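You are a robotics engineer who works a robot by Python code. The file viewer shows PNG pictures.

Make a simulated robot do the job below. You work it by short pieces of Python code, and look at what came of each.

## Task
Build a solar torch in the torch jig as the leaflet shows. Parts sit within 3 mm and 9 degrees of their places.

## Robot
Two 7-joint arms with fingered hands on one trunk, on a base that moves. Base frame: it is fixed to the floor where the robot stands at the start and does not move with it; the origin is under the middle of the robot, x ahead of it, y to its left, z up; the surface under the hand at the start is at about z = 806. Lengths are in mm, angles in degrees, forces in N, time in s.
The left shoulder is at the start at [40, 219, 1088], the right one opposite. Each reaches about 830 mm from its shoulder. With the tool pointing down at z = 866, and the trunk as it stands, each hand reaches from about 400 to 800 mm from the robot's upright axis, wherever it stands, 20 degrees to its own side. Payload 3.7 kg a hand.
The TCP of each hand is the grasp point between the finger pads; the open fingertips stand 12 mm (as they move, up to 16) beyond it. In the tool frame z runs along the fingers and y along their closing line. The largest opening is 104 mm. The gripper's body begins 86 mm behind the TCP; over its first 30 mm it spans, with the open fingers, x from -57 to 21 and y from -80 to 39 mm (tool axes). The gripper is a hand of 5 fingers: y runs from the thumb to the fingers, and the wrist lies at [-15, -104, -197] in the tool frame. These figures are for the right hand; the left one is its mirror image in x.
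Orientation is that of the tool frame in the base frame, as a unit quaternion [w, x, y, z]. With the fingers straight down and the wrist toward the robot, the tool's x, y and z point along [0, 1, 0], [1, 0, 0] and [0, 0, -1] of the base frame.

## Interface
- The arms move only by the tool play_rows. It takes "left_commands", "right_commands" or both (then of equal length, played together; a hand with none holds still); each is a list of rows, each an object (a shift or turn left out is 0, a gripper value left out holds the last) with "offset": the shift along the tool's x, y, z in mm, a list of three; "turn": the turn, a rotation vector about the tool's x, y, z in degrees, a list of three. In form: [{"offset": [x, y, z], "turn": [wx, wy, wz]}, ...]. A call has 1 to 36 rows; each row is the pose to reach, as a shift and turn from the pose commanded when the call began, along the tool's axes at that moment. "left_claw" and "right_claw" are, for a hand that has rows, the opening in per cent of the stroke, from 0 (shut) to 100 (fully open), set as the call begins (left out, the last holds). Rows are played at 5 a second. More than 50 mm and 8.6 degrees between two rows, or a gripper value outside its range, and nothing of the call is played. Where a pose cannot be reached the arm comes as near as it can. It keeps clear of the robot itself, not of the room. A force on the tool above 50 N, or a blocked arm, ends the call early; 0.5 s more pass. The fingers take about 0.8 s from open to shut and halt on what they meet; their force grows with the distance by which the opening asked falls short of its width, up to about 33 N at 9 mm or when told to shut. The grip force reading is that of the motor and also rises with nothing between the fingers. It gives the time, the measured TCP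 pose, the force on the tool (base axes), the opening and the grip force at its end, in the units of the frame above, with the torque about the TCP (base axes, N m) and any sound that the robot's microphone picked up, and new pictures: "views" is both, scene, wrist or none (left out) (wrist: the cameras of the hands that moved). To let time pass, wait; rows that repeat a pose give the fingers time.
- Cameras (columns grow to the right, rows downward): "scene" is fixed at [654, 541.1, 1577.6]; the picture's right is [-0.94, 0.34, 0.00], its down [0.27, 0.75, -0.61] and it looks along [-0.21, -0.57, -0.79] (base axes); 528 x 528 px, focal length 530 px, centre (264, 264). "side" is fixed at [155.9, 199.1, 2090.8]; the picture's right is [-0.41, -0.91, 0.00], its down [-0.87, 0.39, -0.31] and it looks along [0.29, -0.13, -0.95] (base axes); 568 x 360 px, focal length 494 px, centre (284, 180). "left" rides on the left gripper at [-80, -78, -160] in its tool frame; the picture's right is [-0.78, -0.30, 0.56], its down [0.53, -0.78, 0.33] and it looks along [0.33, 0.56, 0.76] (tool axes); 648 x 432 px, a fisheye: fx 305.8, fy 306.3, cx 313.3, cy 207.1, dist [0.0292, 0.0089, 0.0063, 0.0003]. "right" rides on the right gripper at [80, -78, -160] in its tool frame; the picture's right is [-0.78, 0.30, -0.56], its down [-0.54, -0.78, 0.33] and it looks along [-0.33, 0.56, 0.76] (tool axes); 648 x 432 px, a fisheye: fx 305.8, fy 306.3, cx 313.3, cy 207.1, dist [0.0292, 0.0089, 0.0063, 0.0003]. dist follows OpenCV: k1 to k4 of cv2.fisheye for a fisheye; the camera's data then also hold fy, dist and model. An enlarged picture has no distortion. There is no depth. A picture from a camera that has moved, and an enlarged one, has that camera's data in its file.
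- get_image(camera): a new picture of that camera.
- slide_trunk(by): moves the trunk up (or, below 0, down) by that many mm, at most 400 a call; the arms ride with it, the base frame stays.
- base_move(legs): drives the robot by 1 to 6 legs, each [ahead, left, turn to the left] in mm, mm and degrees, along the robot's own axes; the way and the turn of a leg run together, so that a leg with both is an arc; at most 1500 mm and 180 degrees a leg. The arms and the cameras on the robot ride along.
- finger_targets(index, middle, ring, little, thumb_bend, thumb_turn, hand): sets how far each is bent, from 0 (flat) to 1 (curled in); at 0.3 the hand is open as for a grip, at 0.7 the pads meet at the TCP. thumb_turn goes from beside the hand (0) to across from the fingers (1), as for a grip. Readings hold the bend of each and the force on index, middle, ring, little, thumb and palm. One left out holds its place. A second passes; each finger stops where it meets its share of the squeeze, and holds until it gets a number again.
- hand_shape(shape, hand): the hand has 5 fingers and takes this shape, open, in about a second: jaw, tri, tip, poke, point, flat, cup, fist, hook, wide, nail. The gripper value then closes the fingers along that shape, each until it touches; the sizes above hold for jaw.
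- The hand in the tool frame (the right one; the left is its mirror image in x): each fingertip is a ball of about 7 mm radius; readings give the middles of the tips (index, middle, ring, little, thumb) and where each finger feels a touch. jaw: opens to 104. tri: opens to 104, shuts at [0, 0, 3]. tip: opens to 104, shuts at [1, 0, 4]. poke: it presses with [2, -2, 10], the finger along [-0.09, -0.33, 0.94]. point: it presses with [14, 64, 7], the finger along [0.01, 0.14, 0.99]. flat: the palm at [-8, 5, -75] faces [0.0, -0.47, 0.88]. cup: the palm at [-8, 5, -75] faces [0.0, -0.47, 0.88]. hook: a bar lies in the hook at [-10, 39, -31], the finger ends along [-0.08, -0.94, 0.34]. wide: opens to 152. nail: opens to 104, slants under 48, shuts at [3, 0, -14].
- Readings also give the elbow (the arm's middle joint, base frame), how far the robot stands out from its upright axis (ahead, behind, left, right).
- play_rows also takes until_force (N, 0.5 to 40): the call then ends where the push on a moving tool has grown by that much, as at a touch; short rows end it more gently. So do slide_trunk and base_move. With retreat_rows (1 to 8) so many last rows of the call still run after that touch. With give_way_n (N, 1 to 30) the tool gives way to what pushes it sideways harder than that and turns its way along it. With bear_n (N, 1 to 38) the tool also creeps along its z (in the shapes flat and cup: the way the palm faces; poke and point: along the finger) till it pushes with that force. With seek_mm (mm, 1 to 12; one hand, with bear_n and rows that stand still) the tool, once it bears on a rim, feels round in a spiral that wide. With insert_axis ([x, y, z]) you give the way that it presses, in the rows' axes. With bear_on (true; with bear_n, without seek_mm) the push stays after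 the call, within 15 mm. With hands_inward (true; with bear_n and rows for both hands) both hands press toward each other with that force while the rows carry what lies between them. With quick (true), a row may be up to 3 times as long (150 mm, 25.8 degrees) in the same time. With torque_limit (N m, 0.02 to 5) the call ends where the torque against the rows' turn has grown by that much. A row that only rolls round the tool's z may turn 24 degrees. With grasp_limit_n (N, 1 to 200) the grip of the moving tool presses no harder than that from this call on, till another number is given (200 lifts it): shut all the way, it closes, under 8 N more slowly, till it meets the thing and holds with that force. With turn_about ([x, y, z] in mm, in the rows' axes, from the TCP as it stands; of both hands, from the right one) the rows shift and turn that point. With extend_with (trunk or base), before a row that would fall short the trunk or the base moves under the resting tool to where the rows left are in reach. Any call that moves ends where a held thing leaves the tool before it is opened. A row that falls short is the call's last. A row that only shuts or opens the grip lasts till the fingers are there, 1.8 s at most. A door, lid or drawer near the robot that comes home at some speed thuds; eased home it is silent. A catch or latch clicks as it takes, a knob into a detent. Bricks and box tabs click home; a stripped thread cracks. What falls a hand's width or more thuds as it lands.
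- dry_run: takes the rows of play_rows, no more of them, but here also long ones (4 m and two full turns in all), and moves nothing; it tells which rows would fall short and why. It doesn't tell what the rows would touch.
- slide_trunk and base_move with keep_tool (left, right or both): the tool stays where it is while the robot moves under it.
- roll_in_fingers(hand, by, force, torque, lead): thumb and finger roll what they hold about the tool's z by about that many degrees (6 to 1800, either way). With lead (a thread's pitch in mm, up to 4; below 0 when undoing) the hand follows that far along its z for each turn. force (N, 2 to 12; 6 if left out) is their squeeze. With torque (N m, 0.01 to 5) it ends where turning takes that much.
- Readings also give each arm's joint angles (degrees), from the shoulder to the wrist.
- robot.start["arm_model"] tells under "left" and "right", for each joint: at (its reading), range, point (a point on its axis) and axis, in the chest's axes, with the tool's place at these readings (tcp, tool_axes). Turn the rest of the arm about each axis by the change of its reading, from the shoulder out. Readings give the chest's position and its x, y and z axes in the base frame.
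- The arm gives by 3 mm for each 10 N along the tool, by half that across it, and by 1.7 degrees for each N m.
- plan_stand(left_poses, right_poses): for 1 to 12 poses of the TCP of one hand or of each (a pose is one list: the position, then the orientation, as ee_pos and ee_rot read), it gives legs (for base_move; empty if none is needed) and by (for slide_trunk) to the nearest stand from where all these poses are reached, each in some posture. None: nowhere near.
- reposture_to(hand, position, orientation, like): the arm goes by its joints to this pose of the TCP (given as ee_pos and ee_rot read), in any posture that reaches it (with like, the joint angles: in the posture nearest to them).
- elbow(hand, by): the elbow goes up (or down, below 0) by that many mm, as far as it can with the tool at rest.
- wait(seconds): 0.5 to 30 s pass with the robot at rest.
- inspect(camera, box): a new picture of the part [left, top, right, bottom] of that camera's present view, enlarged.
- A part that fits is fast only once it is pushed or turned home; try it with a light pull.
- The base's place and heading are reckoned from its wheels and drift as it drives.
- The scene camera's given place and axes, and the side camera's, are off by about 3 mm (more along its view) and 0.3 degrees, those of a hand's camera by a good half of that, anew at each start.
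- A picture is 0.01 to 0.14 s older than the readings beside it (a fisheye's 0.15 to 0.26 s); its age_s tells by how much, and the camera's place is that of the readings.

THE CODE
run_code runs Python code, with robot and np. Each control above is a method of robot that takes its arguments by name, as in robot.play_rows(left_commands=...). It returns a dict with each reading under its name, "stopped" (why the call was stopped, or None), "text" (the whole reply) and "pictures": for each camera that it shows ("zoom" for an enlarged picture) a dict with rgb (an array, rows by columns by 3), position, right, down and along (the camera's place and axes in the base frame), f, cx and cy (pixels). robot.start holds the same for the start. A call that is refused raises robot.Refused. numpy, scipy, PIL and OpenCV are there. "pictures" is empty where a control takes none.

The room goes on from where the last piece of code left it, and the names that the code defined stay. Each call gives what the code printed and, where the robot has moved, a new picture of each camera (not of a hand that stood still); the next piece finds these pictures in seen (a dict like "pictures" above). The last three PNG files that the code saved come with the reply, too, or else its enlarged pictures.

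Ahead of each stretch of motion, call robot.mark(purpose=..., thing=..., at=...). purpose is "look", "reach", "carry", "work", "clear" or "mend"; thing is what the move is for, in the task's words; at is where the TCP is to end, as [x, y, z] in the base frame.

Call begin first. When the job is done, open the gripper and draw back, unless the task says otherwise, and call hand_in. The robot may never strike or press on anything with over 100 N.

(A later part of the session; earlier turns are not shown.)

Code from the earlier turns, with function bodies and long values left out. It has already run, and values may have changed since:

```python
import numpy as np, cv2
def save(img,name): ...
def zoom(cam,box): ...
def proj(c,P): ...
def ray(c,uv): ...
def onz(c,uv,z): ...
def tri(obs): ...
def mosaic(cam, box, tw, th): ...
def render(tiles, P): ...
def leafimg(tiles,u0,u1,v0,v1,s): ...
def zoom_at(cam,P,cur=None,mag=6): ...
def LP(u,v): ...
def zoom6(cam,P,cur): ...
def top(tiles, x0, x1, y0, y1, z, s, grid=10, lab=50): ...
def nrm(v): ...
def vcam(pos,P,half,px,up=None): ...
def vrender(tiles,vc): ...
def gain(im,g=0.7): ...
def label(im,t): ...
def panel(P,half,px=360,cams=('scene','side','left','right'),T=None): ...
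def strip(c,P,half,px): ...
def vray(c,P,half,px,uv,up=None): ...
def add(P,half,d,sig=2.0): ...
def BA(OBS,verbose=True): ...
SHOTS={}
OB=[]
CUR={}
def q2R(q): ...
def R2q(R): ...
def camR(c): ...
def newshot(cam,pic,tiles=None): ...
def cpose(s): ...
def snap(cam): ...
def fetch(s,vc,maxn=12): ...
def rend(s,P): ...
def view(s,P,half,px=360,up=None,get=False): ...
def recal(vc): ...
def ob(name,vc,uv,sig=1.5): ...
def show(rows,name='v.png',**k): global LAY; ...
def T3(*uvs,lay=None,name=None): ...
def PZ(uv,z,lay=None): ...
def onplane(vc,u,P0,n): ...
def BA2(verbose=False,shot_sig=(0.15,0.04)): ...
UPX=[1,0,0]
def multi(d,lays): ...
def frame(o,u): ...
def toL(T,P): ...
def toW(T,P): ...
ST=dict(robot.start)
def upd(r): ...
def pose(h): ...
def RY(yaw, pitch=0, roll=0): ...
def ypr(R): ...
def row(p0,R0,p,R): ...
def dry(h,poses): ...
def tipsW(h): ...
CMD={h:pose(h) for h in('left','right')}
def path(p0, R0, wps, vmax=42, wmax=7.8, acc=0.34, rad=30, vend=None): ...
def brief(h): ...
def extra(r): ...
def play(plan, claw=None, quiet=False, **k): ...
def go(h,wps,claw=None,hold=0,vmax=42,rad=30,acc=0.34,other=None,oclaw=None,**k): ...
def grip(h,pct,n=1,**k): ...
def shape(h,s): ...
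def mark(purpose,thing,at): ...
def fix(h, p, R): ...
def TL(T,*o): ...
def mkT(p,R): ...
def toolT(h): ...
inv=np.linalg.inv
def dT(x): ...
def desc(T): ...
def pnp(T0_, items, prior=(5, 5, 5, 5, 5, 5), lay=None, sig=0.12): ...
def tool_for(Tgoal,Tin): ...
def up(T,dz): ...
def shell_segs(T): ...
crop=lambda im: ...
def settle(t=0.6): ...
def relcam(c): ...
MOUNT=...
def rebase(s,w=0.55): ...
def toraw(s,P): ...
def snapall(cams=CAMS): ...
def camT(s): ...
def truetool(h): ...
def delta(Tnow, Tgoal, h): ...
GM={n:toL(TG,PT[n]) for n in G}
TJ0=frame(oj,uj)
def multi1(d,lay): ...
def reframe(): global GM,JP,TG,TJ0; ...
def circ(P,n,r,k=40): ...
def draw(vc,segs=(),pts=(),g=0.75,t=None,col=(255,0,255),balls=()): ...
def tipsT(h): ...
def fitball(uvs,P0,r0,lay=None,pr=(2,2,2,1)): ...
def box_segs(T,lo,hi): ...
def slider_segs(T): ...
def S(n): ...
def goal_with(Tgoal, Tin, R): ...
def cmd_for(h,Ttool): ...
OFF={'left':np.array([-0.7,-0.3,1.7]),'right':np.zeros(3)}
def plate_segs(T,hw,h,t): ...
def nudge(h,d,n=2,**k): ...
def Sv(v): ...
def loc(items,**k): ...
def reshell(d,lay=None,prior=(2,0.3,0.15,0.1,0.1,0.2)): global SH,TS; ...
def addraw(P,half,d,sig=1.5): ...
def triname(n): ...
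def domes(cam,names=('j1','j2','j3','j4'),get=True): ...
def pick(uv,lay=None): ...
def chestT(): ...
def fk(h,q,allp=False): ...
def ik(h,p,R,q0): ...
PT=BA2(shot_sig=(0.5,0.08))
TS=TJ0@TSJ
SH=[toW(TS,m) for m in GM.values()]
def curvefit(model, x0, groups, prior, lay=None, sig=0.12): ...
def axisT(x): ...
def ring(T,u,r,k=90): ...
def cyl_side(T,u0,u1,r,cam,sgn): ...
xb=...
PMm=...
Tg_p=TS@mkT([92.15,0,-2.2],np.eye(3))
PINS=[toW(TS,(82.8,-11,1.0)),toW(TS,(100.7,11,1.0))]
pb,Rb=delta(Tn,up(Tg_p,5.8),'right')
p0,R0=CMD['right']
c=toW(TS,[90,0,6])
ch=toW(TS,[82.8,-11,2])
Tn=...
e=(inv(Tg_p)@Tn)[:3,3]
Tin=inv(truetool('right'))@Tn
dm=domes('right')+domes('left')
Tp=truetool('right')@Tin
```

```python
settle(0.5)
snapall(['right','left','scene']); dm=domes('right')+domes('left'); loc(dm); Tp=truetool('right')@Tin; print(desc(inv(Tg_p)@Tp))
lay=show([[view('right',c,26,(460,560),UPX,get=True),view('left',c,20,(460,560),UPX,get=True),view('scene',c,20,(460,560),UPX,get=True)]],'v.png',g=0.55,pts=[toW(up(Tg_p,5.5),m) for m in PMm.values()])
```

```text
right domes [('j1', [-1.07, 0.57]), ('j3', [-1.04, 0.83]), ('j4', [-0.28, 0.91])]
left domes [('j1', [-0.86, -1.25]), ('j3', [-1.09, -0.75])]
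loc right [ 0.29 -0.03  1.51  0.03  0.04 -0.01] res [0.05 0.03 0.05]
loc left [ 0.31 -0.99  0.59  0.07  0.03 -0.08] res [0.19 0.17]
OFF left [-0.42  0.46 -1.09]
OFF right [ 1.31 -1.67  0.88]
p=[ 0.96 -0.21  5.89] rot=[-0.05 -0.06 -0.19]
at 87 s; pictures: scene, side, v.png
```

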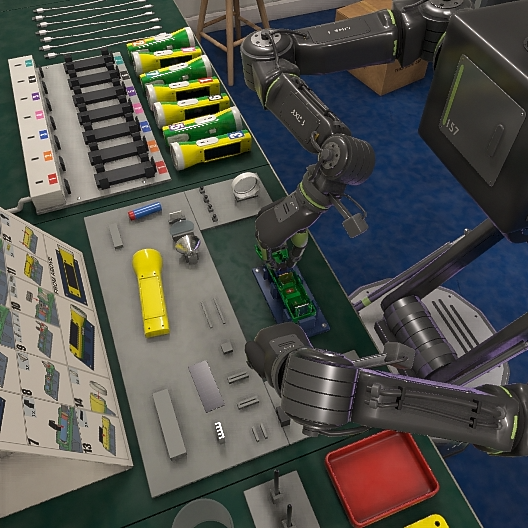

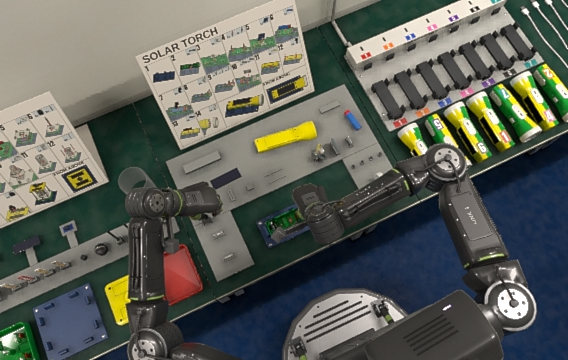

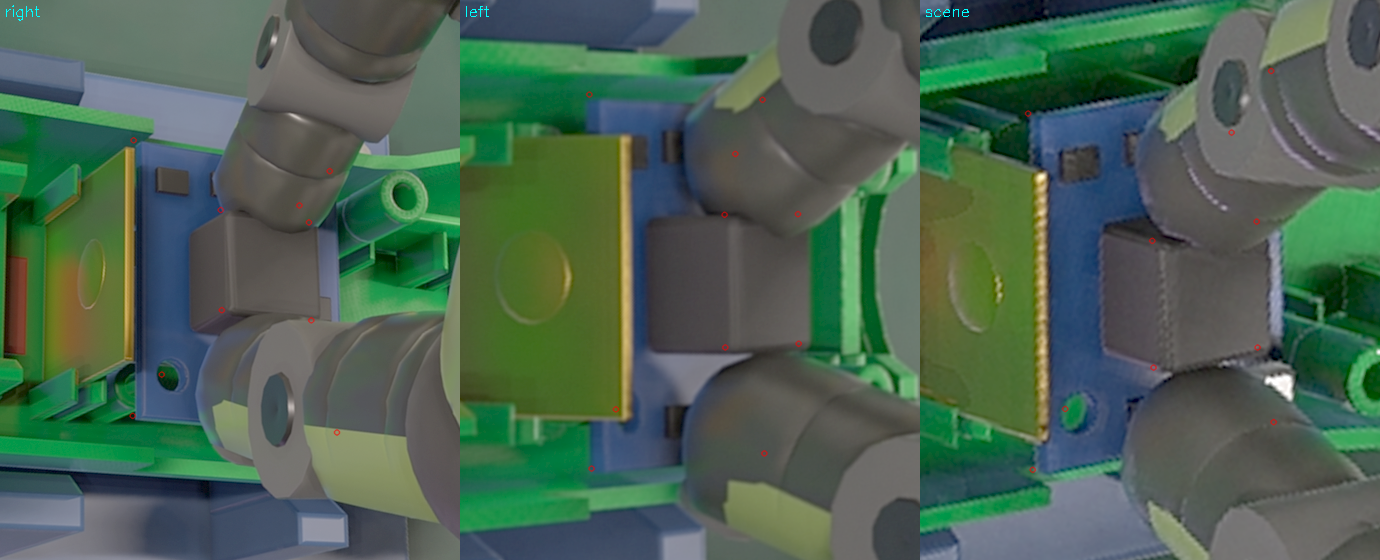

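```python
p0,R0=CMD['right']; pa=p0+Sv([-0.65,0.1,0])
mark('work','circuit board',pa-[0,0,6])
rows=[(pa+[0,0,-0.2],R0),(pa+[0,0,-0.5],R0)]+path(pa+[0,0,-0.5],R0,[(pa+[0,0,-7],R0,1.0)])
r=play({'right':rows+rows[-1:]*2},until_force=2.5)
snapall(['right','left','scene']); dm=domes('right')+domes('left'); loc(dm); Tp=truetool('right')@Tin; print(desc(inv(Tg_p)@Tp))
lay=show([[view('right',c,26,(460,560),UPX,get=True),view('left',c,20,(460,560),UPX,get=True),view('scene',c,20,(460,560),UPX,get=True)]],'v.png',g=0.55,pts=[toW(Tg_p,m) for m in PMm.values()])
```

```text
right p=[432.7  25.7 851.7] ypr=[-6.05  3.81 -1.5 ] F=[ 0.4 -1.1 -0.3] gap=7.3 grip=7.3 ff=[7.9, 0.1, 0.0, 0.0, 6.9, 0.0] err [ 0.14 -1.11  0.5 ]
  t 89.3 stopped: stopped in row 10 (right hand): the force on the tool changed by as much as was asked; the commanded pose now lies on the row's line, as far along as the tool got | right_touch: [[0.9, 7.0, 5.0], -, -, -, [-5.2, -14.1, 11.3]] | right joints allow a turn about the tool's z of: [110.0, -240.0] | stopped in row 10 (right hand): the force on the tool changed by as much as was asked; the commanded pose now lies on the row's line, as far along as the tool got
right domes [('j1', [0.18, 0.95]), ('j3', [0.16, 0.86]), ('j4', [-0.17, 0.79])]
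left domes [('j1', [-0.78, -1.21]), ('j3', [-1.02, -0.75])]
loc right [ 0.3  -0.68 -0.12  0.04  0.03  0.03] res [0.02 0.02 0.02]
loc left [ 0.31 -0.92  0.53  0.07  0.03 -0.08] res [0.18 0.16]
OFF left [-0.35  0.56 -1.07]
OFF right [ 0.85 -0.11  1.29]
p=[-0.15 -0.42 -0.2 ] rot=[ 0.05 -0.05 -0.19]
at 89 s; pictures: scene, right, side, v.png
```

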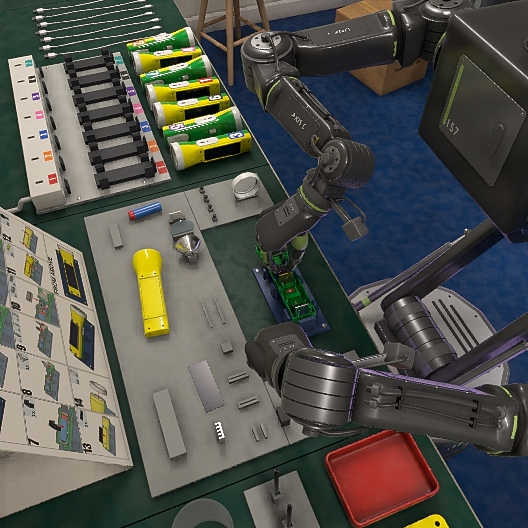

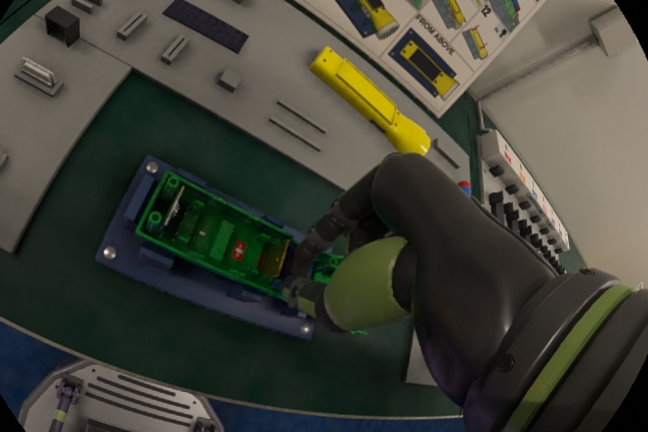

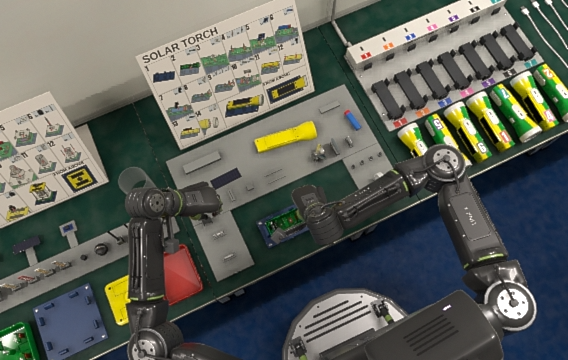

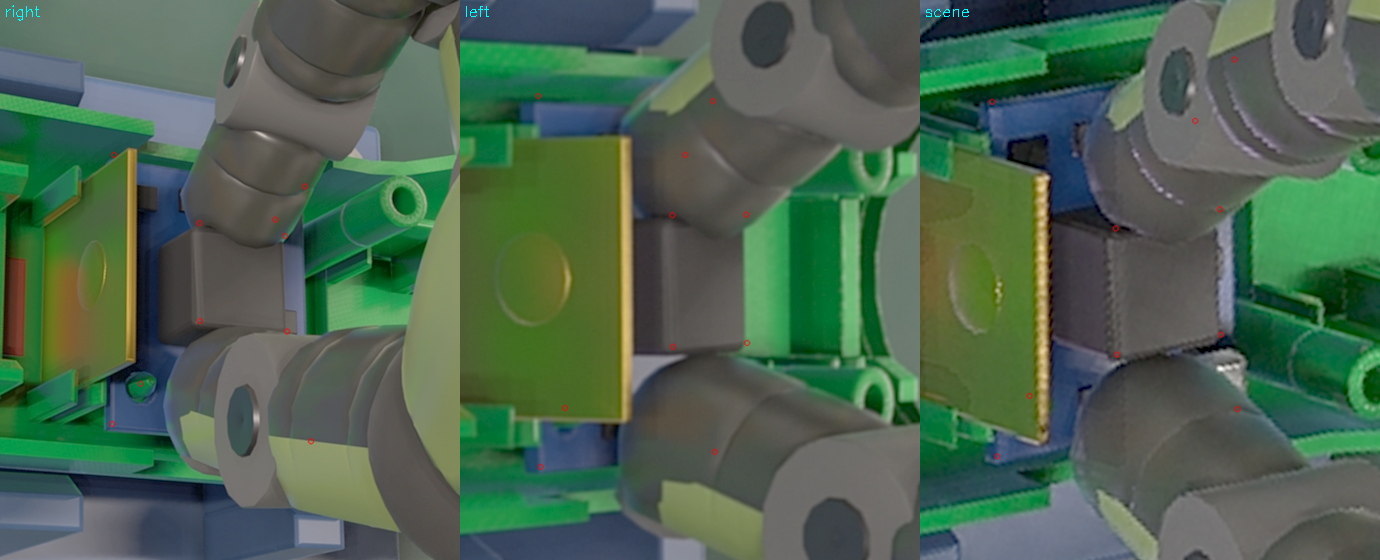

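```python
OFF['right']=np.array([1.0,-0.1,1.0])
p0,R0=CMD['right']
mark('clear','circuit board',p0+[0,0,45])
grip('right',22,n=1)
TBa=axisT([*xb[:4],0]); Rg=RY(xb[3]+90,0,-12); PINR=np.array([0.3,-1.1,3.6])
pg=toW(TBa,[0,0,2.3])-Rg@PINR
wps=[(p0+[0,0,50],R0,18),([560,-150,915],RY(60,0,-8)),(pg+[0,0,50]-OFF['right'],Rg),(pg-OFF['right'],Rg,10)]
print(dry('right',[w[:2] for w in wps]))
```

```text
right p=[432.6  25.8 851.5] ypr=[-6.05  3.81 -1.5 ] F=[ 0.5 -0.1  0.1] gap=21.8 grip=0.1 ff=[0.0, 0.1, 0.0, 0.0, 0.0, 0.0] err [-0.1  0.1 -0.2]
  t 90.6 stopped: None | left_mean force: [0.34, -0.01, 0.14] | right_mean force: [0.09, -0.07, 0.65] | right joints allow a turn about the tool's z of: [110.0, -240.0]
every row is in reach
right fingertips at the last pose, as now bent (base frame): [[623.0, -200.0, 818.0], [623.0, -224.0, 872.0], [637.0, -225.0, 882.0], [648.0, -225.0, 892.0], [627.0, -239.0, 818.0]]
at 91 s; pictures: scene, right, side
```

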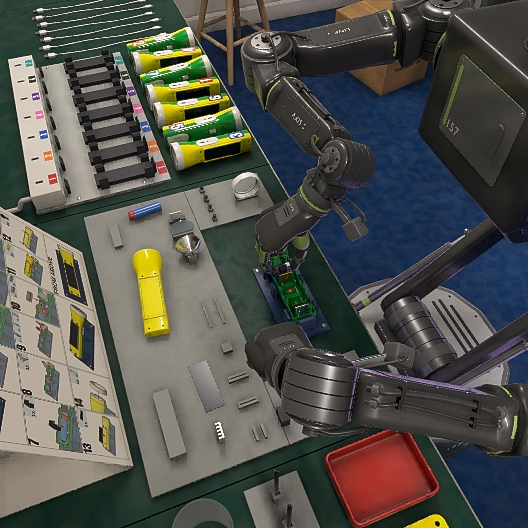

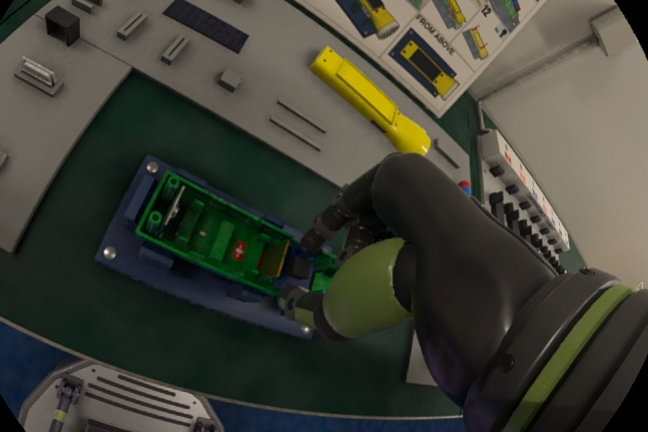

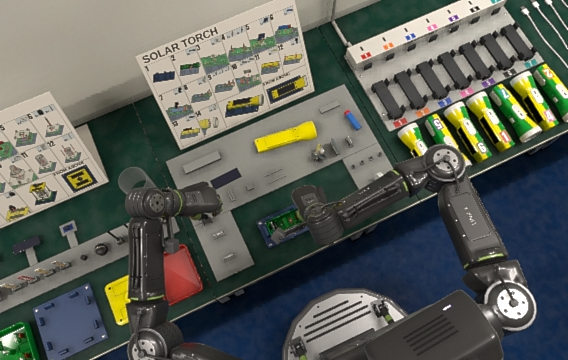

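```python
mark('reach','battery',pg)
r=go('right',wps,claw=30,rad=[22,50,25],hold=2)
snapall(['right','scene']); tp=tipsT('right'); print(ST['right_fingertips'],ST['right_joint angles'])
def bat_segs(T,cams):
    s=[ring(T,32.4,8.5),ring(T,-32.4,8.5),ring(T,22.8,9)]
    for cm in cams: s+=[cyl_side(T,-32,32,9,cm,1),cyl_side(T,-32,32,9,cm,-1)]
    return s
c=TBa[:3,3]
lay=show([[view('right',c,42,(700,760),UPX,get=True),view('scene',c,40,(700,760),UPX,get=True)]],'v.png',g=0.7,segs=bat_segs(TBa,['right']),balls=[(tp[0],7),(tp[4],8)],pts=[PT[k] for k in('l1','l2','lh1','lh2')])
```

```text
right p=[ 625.3 -219.2  820.8] ypr=[ 96.46  -0.   -12.19] F=[ 0.3  0.9 -0.2] gap=27.1 grip=0.0 ff=[0.0, 0.0, 0.1, 0.1, 0.1, 0.0] err [ 1.95 -0.09 -0.22]
  t 95.4 stopped: None | left_mean force: [-0.31, -0.21, -0.34] | right_mean force: [-0.21, 0.08, -0.23] | right joints allow a turn about the tool's z of: [230.0, -20.0]
[[-0.2, 22.0, 4.5], [-9.3, -4.2, -46.8], [-24.5, -6.5, -55.4], [-36.2, -7.4, -62.2], [-0.2, -24.4, 3.4]] [75.0, 30.1, -68.6, 43.1, 108.4, -77.5, -94.4]
at 95 s; pictures: scene, right, side, v.png
```

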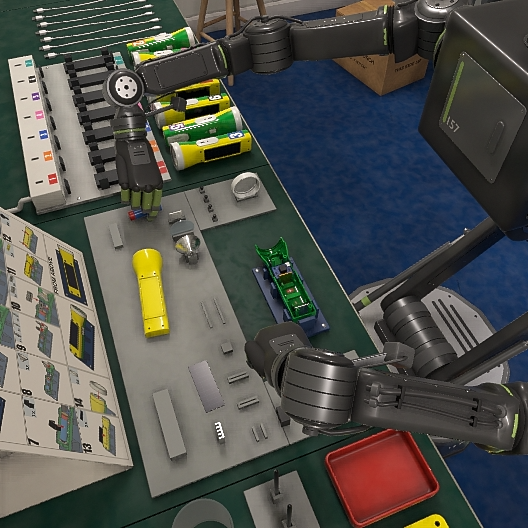

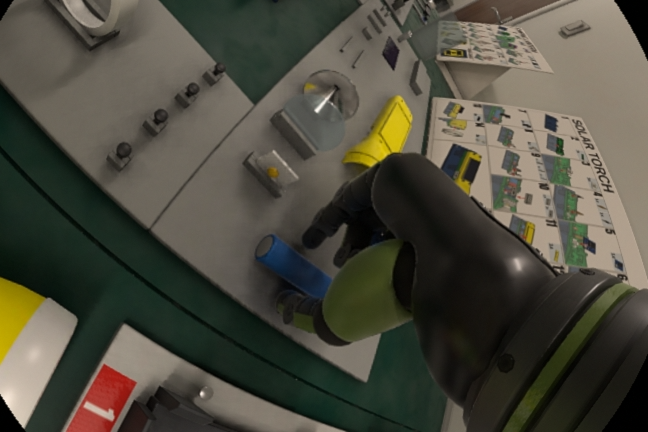

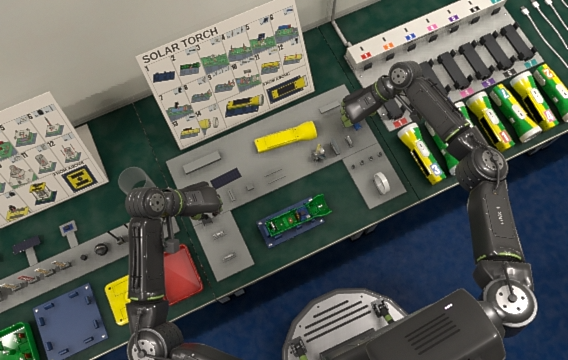

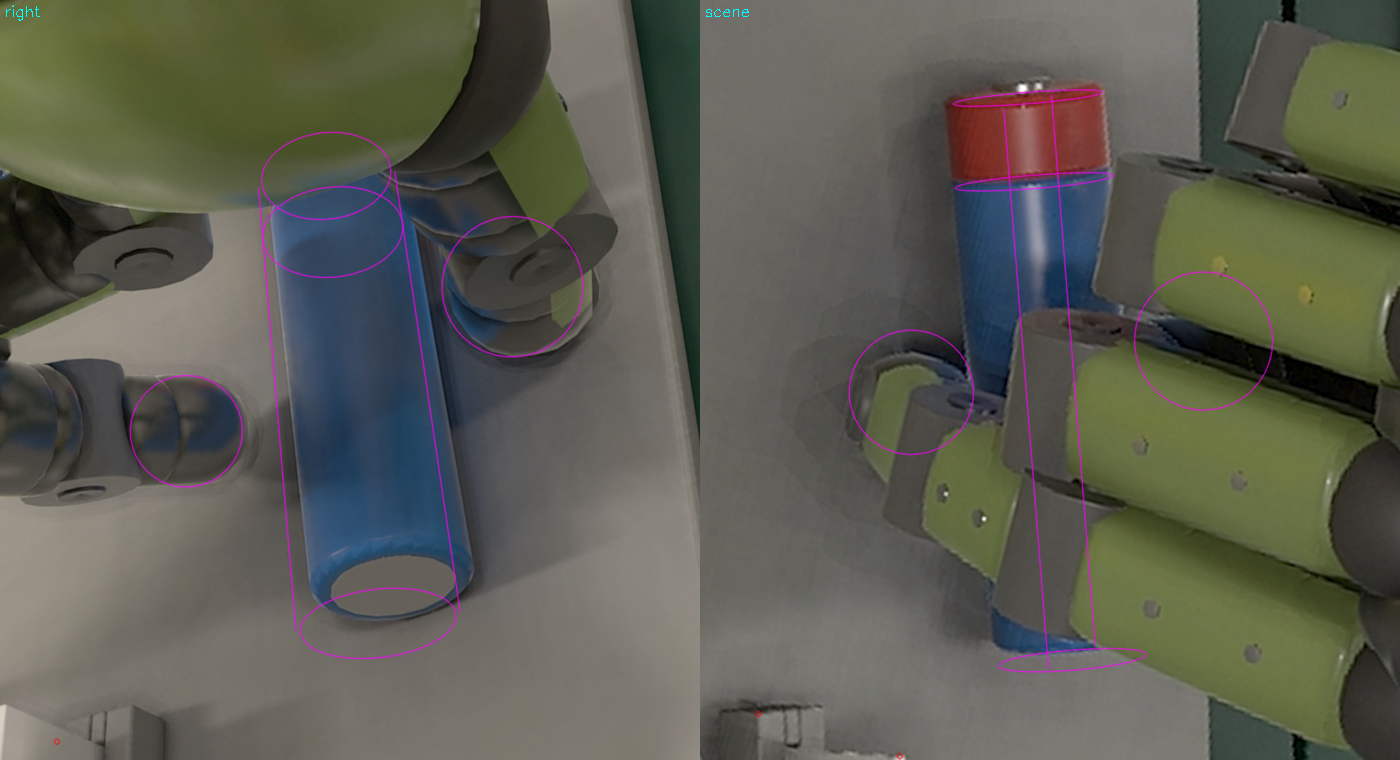

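```python
layBat=lay
lay=show([[view('right',[503,-200,820],60,(900,330),[0,0,1],get=True),view('right',[572,-182,823],22,(500,330),[0,0,1],get=True)]],'v.png',g=0.7,pts=[PT[k] for k in('l1','l2','r1','r2','r3','r4')])
import io,contextlib
def add_domes(s):
    if s.get('domed') or not s['tiles']: return
    old=CUR[s['cam']]; CUR[s['cam']]=s
    with contextlib.redirect_stdout(io.StringIO()): dm=domes(s['cam'],get=False)
    CUR[s['cam']]=old; s['domed']=True
    have={o[0] for o in OB if o[1]==s['id']}
    for P,(vc,u) in dm:
        n=[k for k in('j1','j2','j3','j4') if PT[k] is P][0]
        if n not in have: ob(n,vc,u,1.0)
    return len(dm)
last={}
for s in list(SHOTS.values()):
    if s['cam'] in MOUNT and 'tool' in s and np.any(s['d']):
        p=s['tool'][s['cam']][0]
        if s['cam'] in last and np.linalg.norm(p-last[s['cam']])<2.5: continue
        last[s['cam']]=p; print(s['id'],add_domes(s),end='; ')
```

```text
2 4; 3 2; 6 0; 16 2; 20 0; 22 0; 28 0; 34 0; 40 0; 44 0; 50 0; 53 3; 59 3; 61 3; 64 2; 67 2; 70 2; 75 0; 76 0; 83 3; 84 3; 96 3; 102 3;
at 95 s; pictures: v.png
```

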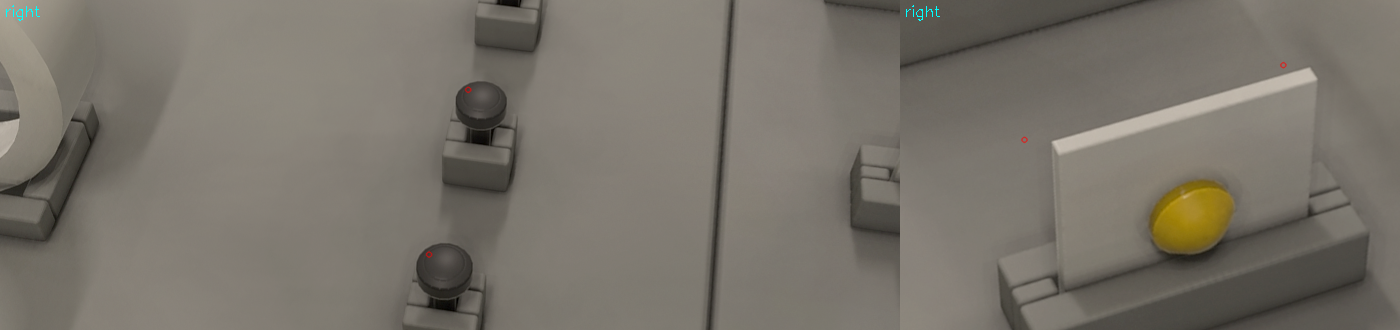

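```python
print([ (k,proj(lay[0][2],PT[k])) for k in('r1','r2','r3','r4')])
multi1(dict(r2=[(481,105)],r3=[(444,270)],l1=[(1313,72)],l2=[(1055,146)]),lay)
def rebundle(**k):
    global PT,TS,SH
    TSJ=inv(TJ0)@TS; old=TJ0.copy()
    PT.update(BA2(shot_sig=k.get('ss',(0.55,0.08)))); reframe(); TS=TJ0@TSJ; SH=[toW(TS,m) for m in GM.values()]; print('jig',desc(TJ0),'moved',TJ0[:3,3]-old[:3,3])
rebundle()
for i in sorted({o[1] for o in OB}):
    s=SHOTS[i]
    if s['cam'] in MOUNT:
        T=mkT(s['pos'],s['R'])@dT(s['d'])@inv(MOUNT[s['cam']]); print(i,s['cam'][0],round(ypr(T[:3,:3])[0]),T[:3,3]-s['tool'][s['cam']][0],end=' | ')
save(np.zeros((8,8,3)),'v.png')
```

```text
[('r1', array([499.26, -45.45])), ('r2', array([468.26,  89.87])), ('r3', array([429.17, 254.6 ])), ('r4', array([382.38, 456.27]))]
cal [[-1.23, -1.41, 2.94, 0.29, 0.07, -0.25], [-1.72, -1.38, -0.07, -0.01, -0.12, 0.05], [-1.46, -0.42, -1.22, 0.01, -0.19, -0.21], [0.95, -1.97, 5.92, 0.1, 0.04, 0.07]] 
sd hand [0.6  0.48 0.77 0.06 0.06 0.06 0.63 0.47 0.83 0.07 0.07 0.06] rms 0.137 max 0.71 ('g_pinn', 0) shot dev max [0.61 0.52 0.71 0.1  0.07 0.09]
jig p=[431.43 118.52 825.89] rot=[ -0.     0.   -88.57] moved [ 0.82  0.1  -0.02]
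2 l 0 [ 0.16 -0.82  0.47] | 3 r 0 [-0.43 -0.72  0.48] | 6 l 1 [1.22 1.05 0.08] | 16 l 1 [ 0.51  1.11 -0.13] | 20 l -28 [-0.07 -0.32  0.61] | 21 r 0 [0.12 0.07 0.34] | 53 l -89 [ 0.07 -0.06  0.65] | 59 l -84 [0.22 0.11 0.18] | 61 l -84 [-0.08  0.17 -0.88] | 64 l -84 [ 0.4  -0.76  0.55] | 67 l -83 [ 0.22  0.36 -0.04] | 70 l -92 [-0.05 -0.89 -0.43] | 75 r 1 [-0.27 -0.8   0.54] | 83 r -8 [-0.07  0.41  0.35] | 84 r -6 [ 0.77 -1.12  0.1 ] | 96 r -6 [ 0.08 -0.03 -0.5 ] | 102 r -6 [ 0.1  -0.01  1.44] | 105 r 97 [-0.39  0.12  0.88] |
at 95 s; pictures: v.png
```

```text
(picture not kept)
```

```python
def batmodel(x,cams):
    T=axisT([x[0],x[1],x[2],x[3],0]); return [cyl_side(T,-31,31,9.05,cm,sg) for cm in cams for sg in(1,-1)]+[ring(T,-32.0,7.0),ring(T,22.4,9.05),ring(T,31.6,8.7)]
xb=curvefit(lambda x:batmodel(x,['right','scene']),[626.2,-220.3,816.1,6.4],
 [[(417,230),(445,400),(471,565)],[(272,225),(290,400),(309,570)],[(1106,110),(1111,165)],[(949,115),(958,240),(968,350),(993,625)],[(331,590),(392,555),(455,578),(390,616)],[(1030,178)],[(1030,92)]],[3,3,0.5,2],lay=layBat)
TBa=axisT([*xb,0]); tp=tipsT('right'); Tt=truetool('right'); print('pinch',toL(TBa,toW(Tt,PINR)))
c=TBa[:3,3]
lay=show([[view('right',c,42,(700,500),UPX),view('scene',c,40,(700,500),UPX)]],'v.png',g=0.7,segs=batmodel(xb,[]),balls=[(tp[0],7),(tp[4],8)])
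```

```text
fit [ 627.54 -214.24  814.25   15.14] sd [0.23 0.52 0.2  0.91] res [ 21.86  20.33  18.73  -9.1  -13.23 -17.09  26.55  25.91  -9.57 -11.25 -12.49 -15.6   -0.09  -0.1   -0.49   0.72   0.06   0.59]
pinch [-3.52 -5.14  3.84]
at 95 s; pictures: v.png
```

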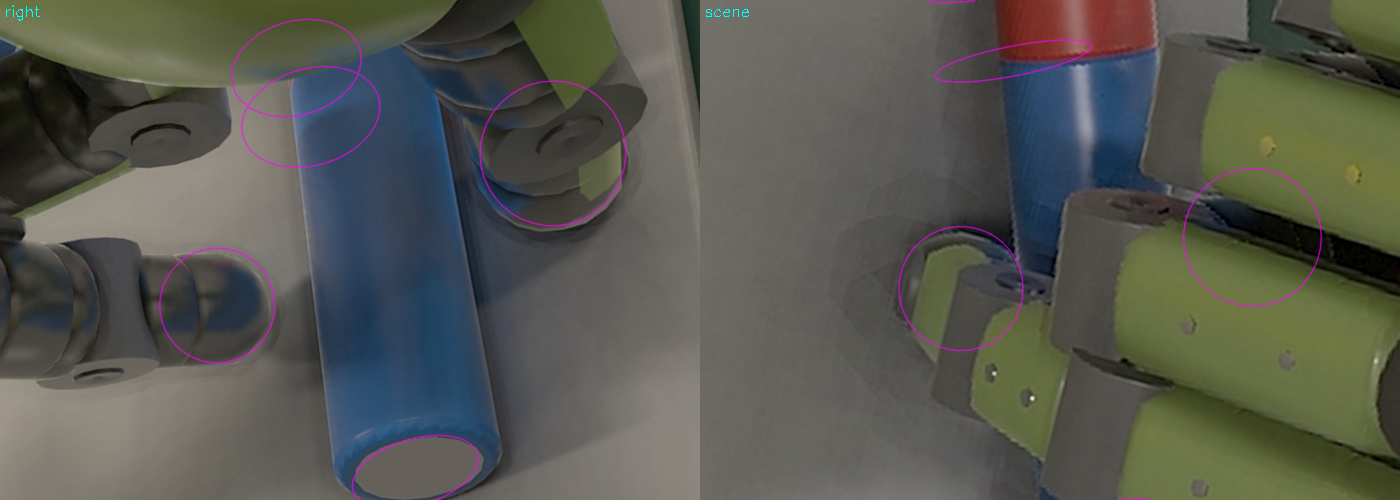

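```python
def batmodel(x,cams):
    T=axisT([x[0],x[1],x[2],x[3],0]); return [cyl_side(T,-31,31,9.05,cm,sg) for cm in cams for sg in(-1,1)]+[ring(T,-32.0,7.0),ring(T,22.4,9.05),ring(T,31.6,8.7)]
xb=curvefit(lambda x:batmodel(x,['right','scene']),[627.2,-220.3,816.1,6.4],
 [[(417,230),(445,400),(471,565)],[(272,225),(290,400),(309,570)],[(1106,110),(1111,165)],[(949,115),(958,240),(968,350),(993,625)],[(331,590),(392,555),(455,578),(390,616)],[(1030,178)],[(1030,92)]],[3,3,0.5,2],lay=layBat)
TBa=axisT([*xb,0]); Tt=truetool('right'); PINR=np.array([0.3,-1.4,3.8]); e=toL(TBa,toW(Tt,PINR)); print('pinch',e)
d=np.array([0,0,2.3])-e
if np.abs(d).max()<5 and abs(xb[3]-6.4)<2:
    nudge('right',TBa[:3,:3]@d*0.9)
    r=grip('right',0,n=2,grasp_limit_n=9); print(ST['right_fingertips'])
snapall(['right','scene']); tp=tipsT('right'); c=TBa[:3,3]
lay=show([[view('right',c,42,(700,760),UPX,get=True),view('scene',c,40,(700,760),UPX,get=True)]],'v.png',g=0.7,segs=batmodel(xb,[]),balls=[(tp[0],7),(tp[4],8)])
```

```text
fit [ 627.82 -220.05  816.08    7.06] sd [0.1  0.05 0.07 0.12] res [ 0.07  0.02 -0.16 -0.08 -0.06  0.13 -0.06 -0.03  0.16 -0.07 -0.04  0.04  0.19 -0.17  0.08 -0.03 -0.26 -0.67]
pinch [-2.28 -0.08  1.82]
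right p=[ 626.1 -218.5  821.8] ypr=[ 96.46  -0.   -12.19] F=[-0.2 -0.3  0.4] gap=27.1 grip=0.0 ff=[0.0, 0.0, 0.0, 0.0, 0.1, 0.0] err [0.73 0.29 0.35]
  t 96.3 stopped: None | right joints allow a turn about the tool's z of: [230.0, -10.0]
right p=[ 626.  -218.7  821.5] ypr=[ 96.46  -0.   -12.19] F=[ 0.7 -0.3  0.1] gap=14.3 grip=8.8 ff=[7.4, 0.0, 0.0, 0.0, 7.8, 0.0] err [0.63 0.09 0.05]
  t 97.8 stopped: None | left_mean force: [-0.01, 0.12, -0.06] | right_mean force: [-0.24, 0.02, 0.11] | right_touch: [[0.6, 8.1, 4.7], -, -, -, [-0.7, -8.1, 3.7]] | right joints allow a turn about the tool's z of: [230.0, -10.0]
[[1.0, 14.1, 4.0], [-8.8, -4.2, -53.1], [-24.6, -7.5, -61.3], [-35.8, -7.1, -66.8], [0.3, -14.0, 2.3]]
at 98 s; pictures: scene, right, side, v.png
```

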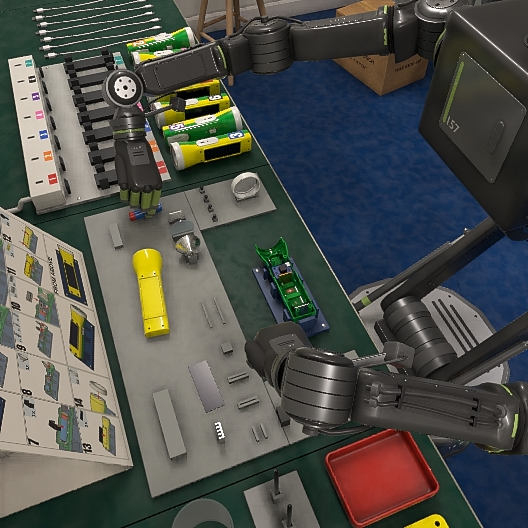

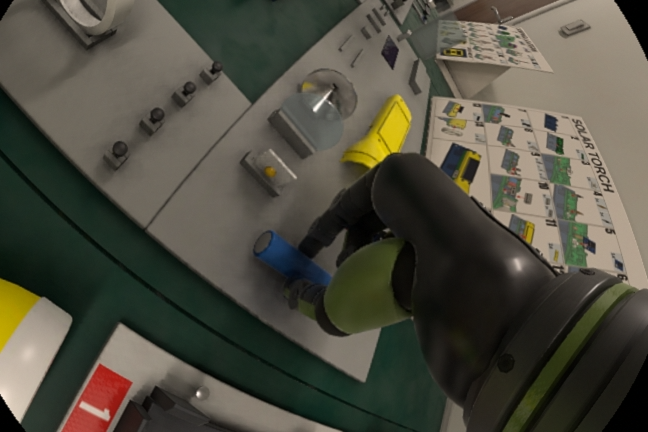

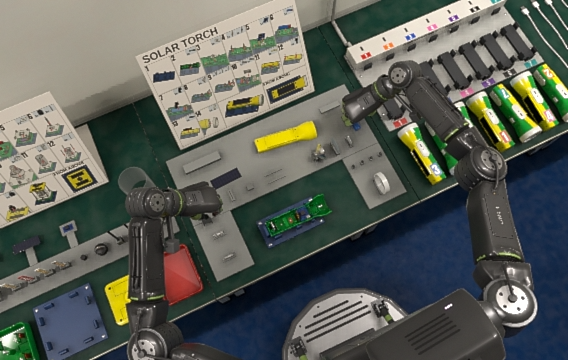

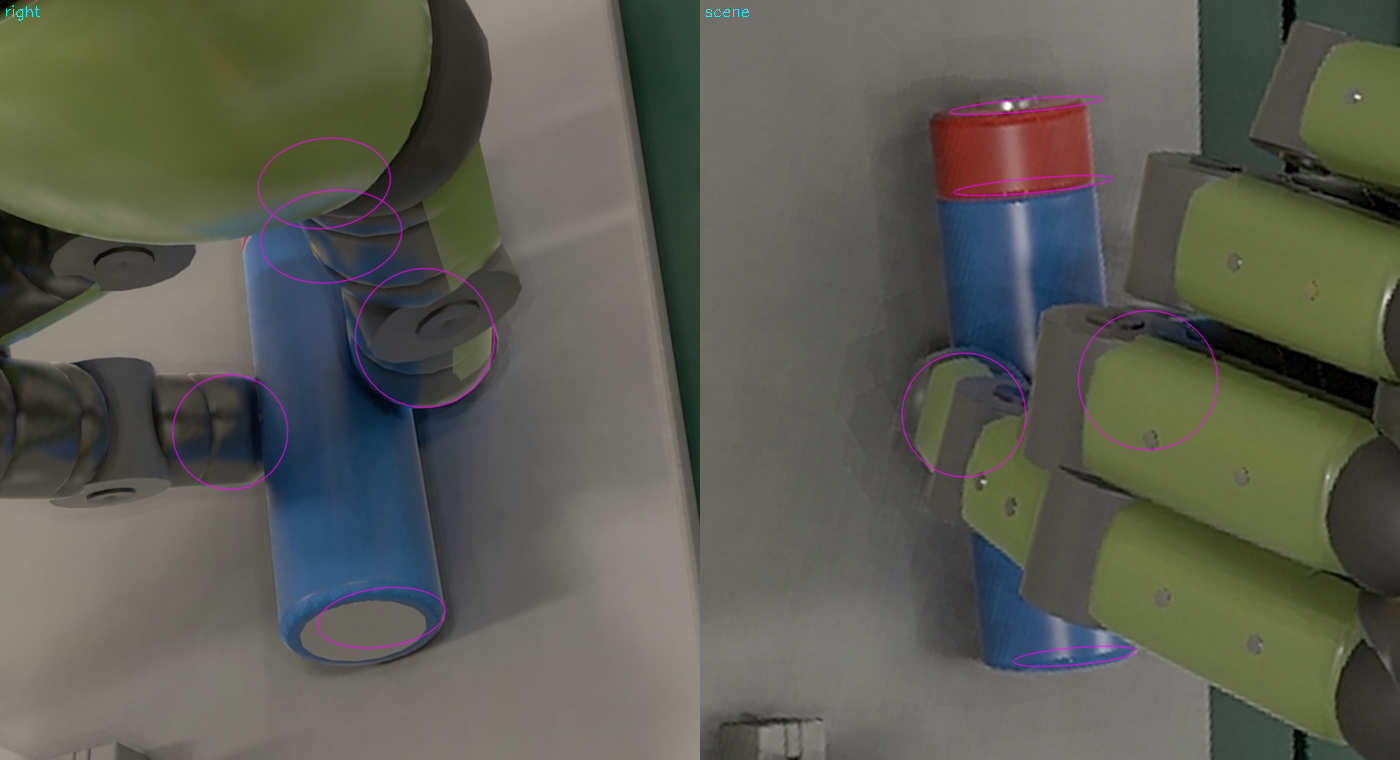

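```python
Tn=TBa@mkT([-1.0,2.0,0],np.eye(3)); Tin=inv(truetool('right'))@Tn; print(Tin[:3,3])
Tg_a=TS@mkT([41.6,0,0.2],np.eye(3))
p1,R1=tool_for(up(Tg_a,25),Tin); p1=p1-np.array([1.0,-0.1,0.8]); print(p1,ypr(R1))
p0,R0=CMD['right']
wps=[(p0+[0,0,85],R0,20),(p1+[0,0,40],R1),(p1,R1,12)]
print(dry('right',[w[:2] for w in wps]+[(p1-[0,0,20],R1)]))
mark('carry','battery',p1-[0,0,19])
r=go('right',wps,rad=[22,25],hold=2)
snapall(); dm=domes('right')+domes('left'); loc(dm); Tp=truetool('right')@Tin
c=toW(TS,[42,0,14])
lay=show([[view('right',c,50,(1000,520),UPX,get=True),view('left',c,25,(400,520),UPX,get=True)],[view('scene',c,50,(1000,520),UPX,get=True),view('side',toW(TS,[12,0,14]),20,(400,520),UPX,get=True)]],'v.png',g=0.6,pts=SH,segs=[ring(Tp,-32,7),ring(Tp,22.4,9.05),ring(Tp,31.6,8.7)])
```

```text
[0.6  0.04 6.12]
[431.5   76.88 873.34] [  0.29  -0.31 -12.19]
every row is in reach
right fingertips at the last pose, as now bent (base frame): [[445.0, 77.0, 851.0], [427.0, 79.0, 908.0], [424.0, 65.0, 919.0], [424.0, 55.0, 928.0], [417.0, 76.0, 852.0]]
right p=[431.5  77.6 873.3] ypr=[  0.54  -0.51 -12.42] F=[-0.6 -0.1 -0.5] gap=14.4 grip=9.5 ff=[7.5, 0.1, 0.0, 0.1, 7.7, 0.1] err [-0.    0.72 -0.04]
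  t 102.5 stopped: None | left_mean force: [-0.36, -0.01, -0.15] | right_mean force: [0.28, 0.17, -0.22] | right_touch: [[0.1, 9.0, 5.3], -, -, -, [1.9, -7.7, 4.7]] | right joints allow a turn about the tool's z of: [60.0, -170.0]
right domes [('j1', [-0.85, -0.46]), ('j3', [-1.01, -0.34]), ('j4', [-0.35, -0.61])]
left domes [('j3', [0.2, 0.24])]
loc right [ 0.33  0.76  0.59 -0.05 -0.    0.04] res [0.07 0.17 0.08]
loc left [-0.03  0.16  0.05 -0.02 -0.01  0.01] res [0.01]
OFF left [ 0.22  1.52 -0.78]
OFF right [ 0.28 -0.91  0.59]
at 103 s; pictures: scene, right, side, v.png
```

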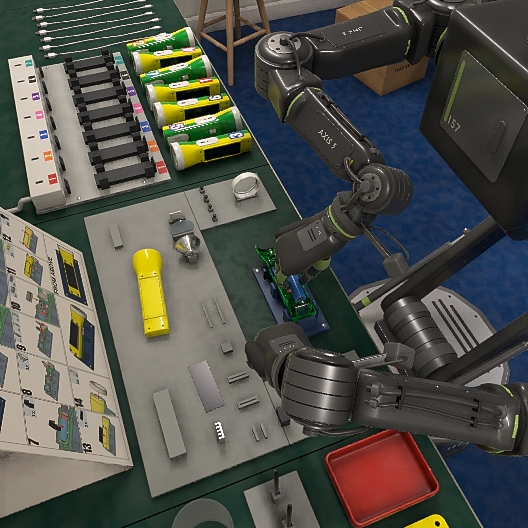

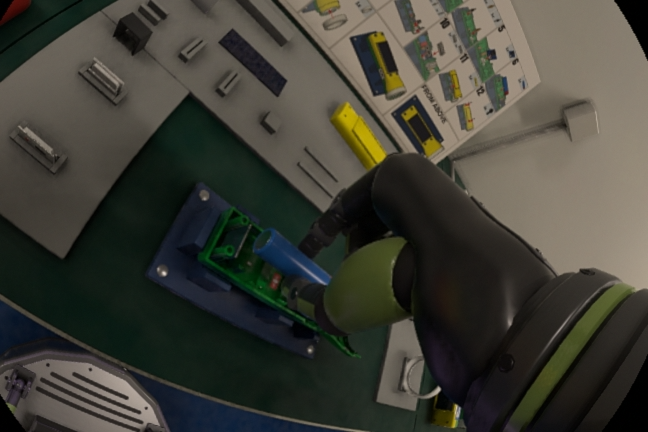

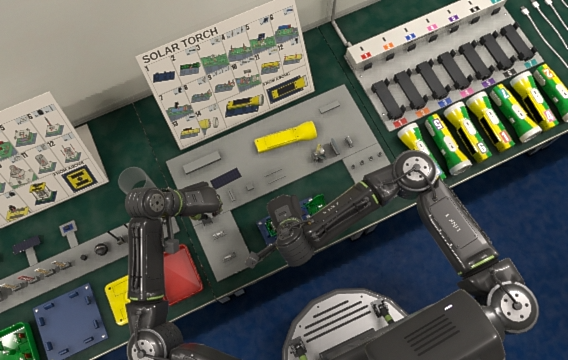

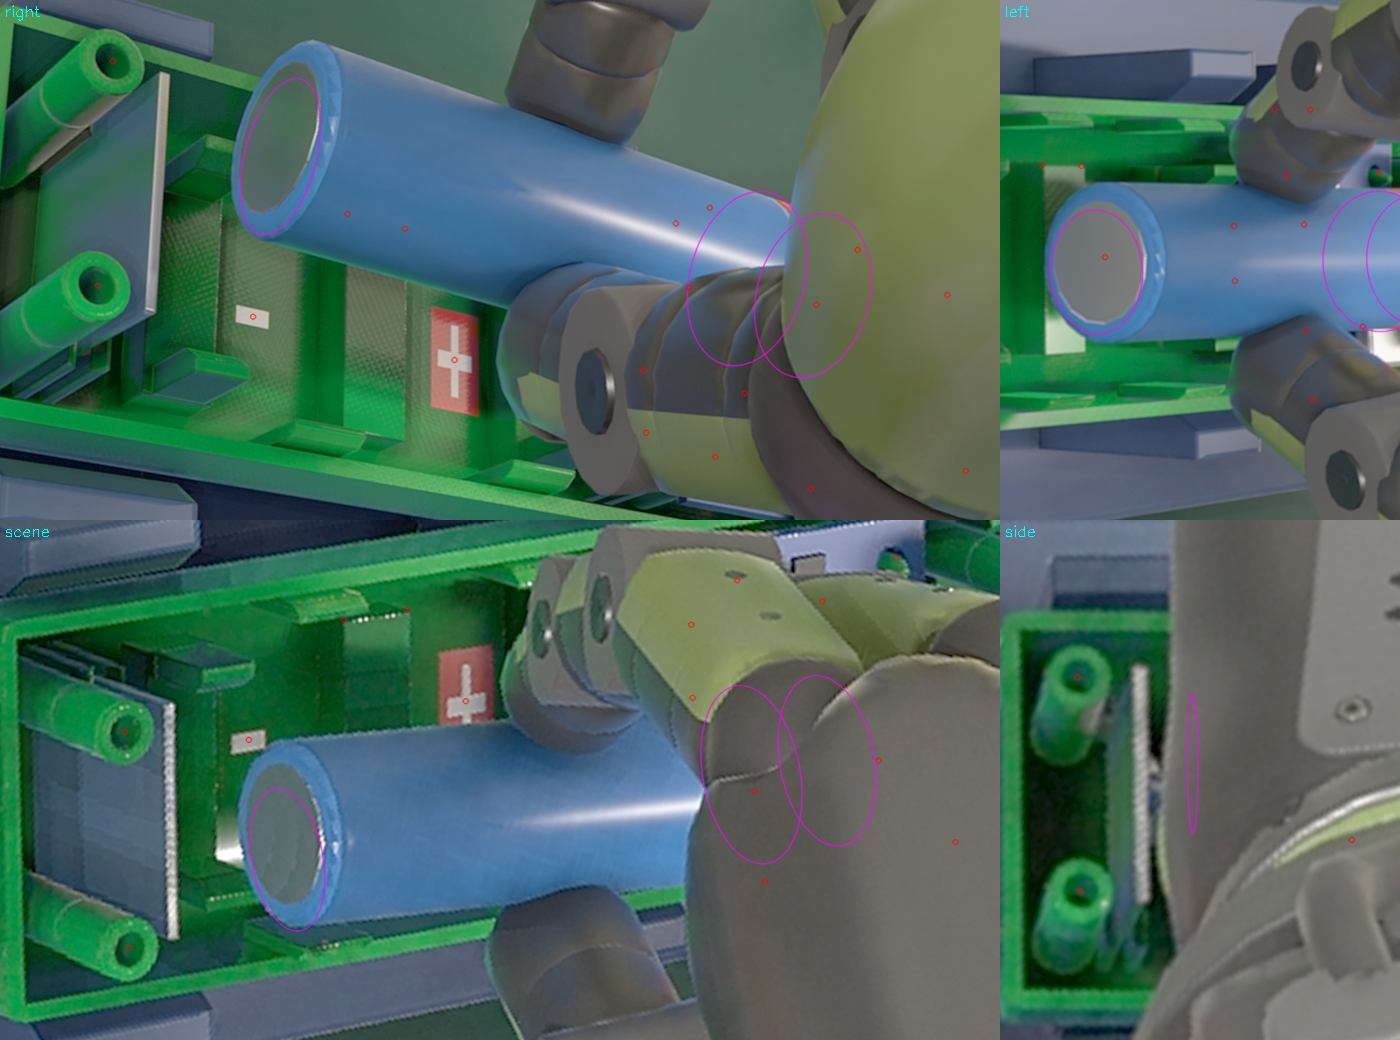

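```python
def relmodel(T,x): return T@dT(np.array([x[0],x[1],x[2],0,x[3],x[4]]))
def bm(x,cams=('right','left','scene')):
    T=relmodel(Tp,x); return [cyl_side(T,-31,31,9.05,cm,sg) for cm in cams for sg in(-1,1)]+[ring(T,-32.0,6.9)]
G_=[[(400,67),(500,103),(700,170),(780,201)],[(300,247),(400,275),(490,303)],[(1150,183),(1230,184),(1380,188)],[(1150,341),(1225,339)],[(350,737),(500,722)],[(350,921),(500,906),(680,888)],
 [(246,165),(320,110),(300,62),(262,212),(1054,265),(1146,262),(1102,202),(1098,325),(245,820),(322,840),(278,762),(293,903)]]
# decide the side of each silhouette
for i,cm in enumerate(('right','left','scene')):
    vc,u=pick(G_[2*i][0]); q=[proj(vc,cyl_side(Tp,-31,31,9,cm,sg))[:,1].mean() for sg in(-1,1)]
    if q[0]>q[1]: G_[2*i],G_[2*i+1]=G_[2*i+1],G_[2*i]
x=curvefit(bm,np.zeros(5),G_,[3,3,3,5,5]); Tn=relmodel(Tp,x); print(desc(inv(TS)@Tn)); Tin=inv(truetool('right'))@Tn
print('tips rel battery',toL(Tn,tipsT('right')[[0,4]]))
vc,u=pick((1141,665)); print('rear contact top u',toL(TS,PZ((1141,665),TS[2,3]+10)),toL(TS,PZ((1143,903),TS[2,3]+10)),toL(TS,T3((165,74),(170,705))[0]),toL(TS,T3((150,314),(173,937))[0]))
```

```text
fit [ 0.26  0.33  0.47 -1.24 -3.1 ] sd [0.12 0.07 0.13 0.39 0.23] res [-0.15 -0.16  0.07 -0.1   0.04 -0.1   0.2   0.72  0.35  0.55 -0.1  -1.07 -0.38 -0.09  0.26 -0.11 -0.    0.09  0.04  0.06  0.05  0.11 -0.59  0.99 -1.17 -0.81
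  0.17 -0.61  0.58]
p=[42.68 -0.29 25.46] rot=[ 0.21 -1.43 -2.96]
tips rel battery [[ -1.65  13.66   1.58]
 [ -1.67 -12.77   2.82]]
rear contact top u [ 6.56 12.7   9.95] [  6.4  -11.74  10.04] [ 6.3  12.28  9.96] [  6.38 -11.52   9.43]
at 103 s; pictures: none, as the robot has not moved
```

```python
Tg_a=TS@mkT([41.3,0,0],np.eye(3))
pa,Ra=delta(Tn,up(Tg_a,21),'right'); pb,Rb=delta(Tn,up(Tg_a,3.6),'right'); print(pa-CMD['right'][0],ypr(Ra))
r=go('right',[(pa,Ra,2.5),(pb,Rb,2.5)],rad=1.0,hold=2,until_force=4)
snapall(['right','left','scene']); dm=domes('right')+domes('left'); loc(dm); Tp=truetool('right')@Tin; print(desc(inv(TS)@Tp))
c=toW(TS,[42,0,5])
lay=show([[view('right',c,50,(1000,520),UPX,get=True),view('left',c,25,(400,520),UPX,get=True)],[view('scene',c,50,(1000,520),UPX,get=True)]],'v.png',g=0.6,pts=SH,segs=[ring(Tp,-32,7),ring(Tp,22.4,9.05),ring(Tp,31.6,8.7)])
```

```text
[ 0.34  1.22 -4.44] [  3.24  -0.12 -10.77]
right p=[431.6  79.  854.3] ypr=[  3.6   -0.23 -10.64] F=[-0.2 -0.8  1.5] gap=13.1 grip=5.5 ff=[4.5, 0.1, 0.1, 0.0, 4.4, 0.0] err [-0.24  0.91  2.8 ]
  t 105.4 stopped: stopped in row 12 (right hand): the force on the tool changed by as much as was asked; the commanded pose now lies on the row's line, as far along as the tool got | left_mean force: [0.16, 0.33, -0.61] | right_mean force: [0.03, -2.19, 2.57] | right_touch: [[0.2, 8.3, 6.0], -, -, -, [1.2, -8.5, 4.5]] | right joints allow a turn about the tool's z of: [70.0, -170.0] | stopped in row 12 (right hand): the force on the tool changed by as much as was asked; the commanded pose now lies on the row's line, as far along as the tool got
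right domes [('j1', [-1.18, -0.34])]
left domes [('j3', [0.23, 0.23])]
loc right [ 0.53  0.7   0.18 -0.06  0.05 -0.01] res [0.03]
loc left [-0.02  0.17  0.05 -0.02 -0.    0.01] res [0.01]
OFF left [ 0.21  1.46 -0.87]
OFF right [ 0.21 -1.35  0.49]
p=[40.8  -0.28  6.29] rot=[-0.06  0.29  0.14]
at 105 s; pictures: scene, right, side, v.png
```

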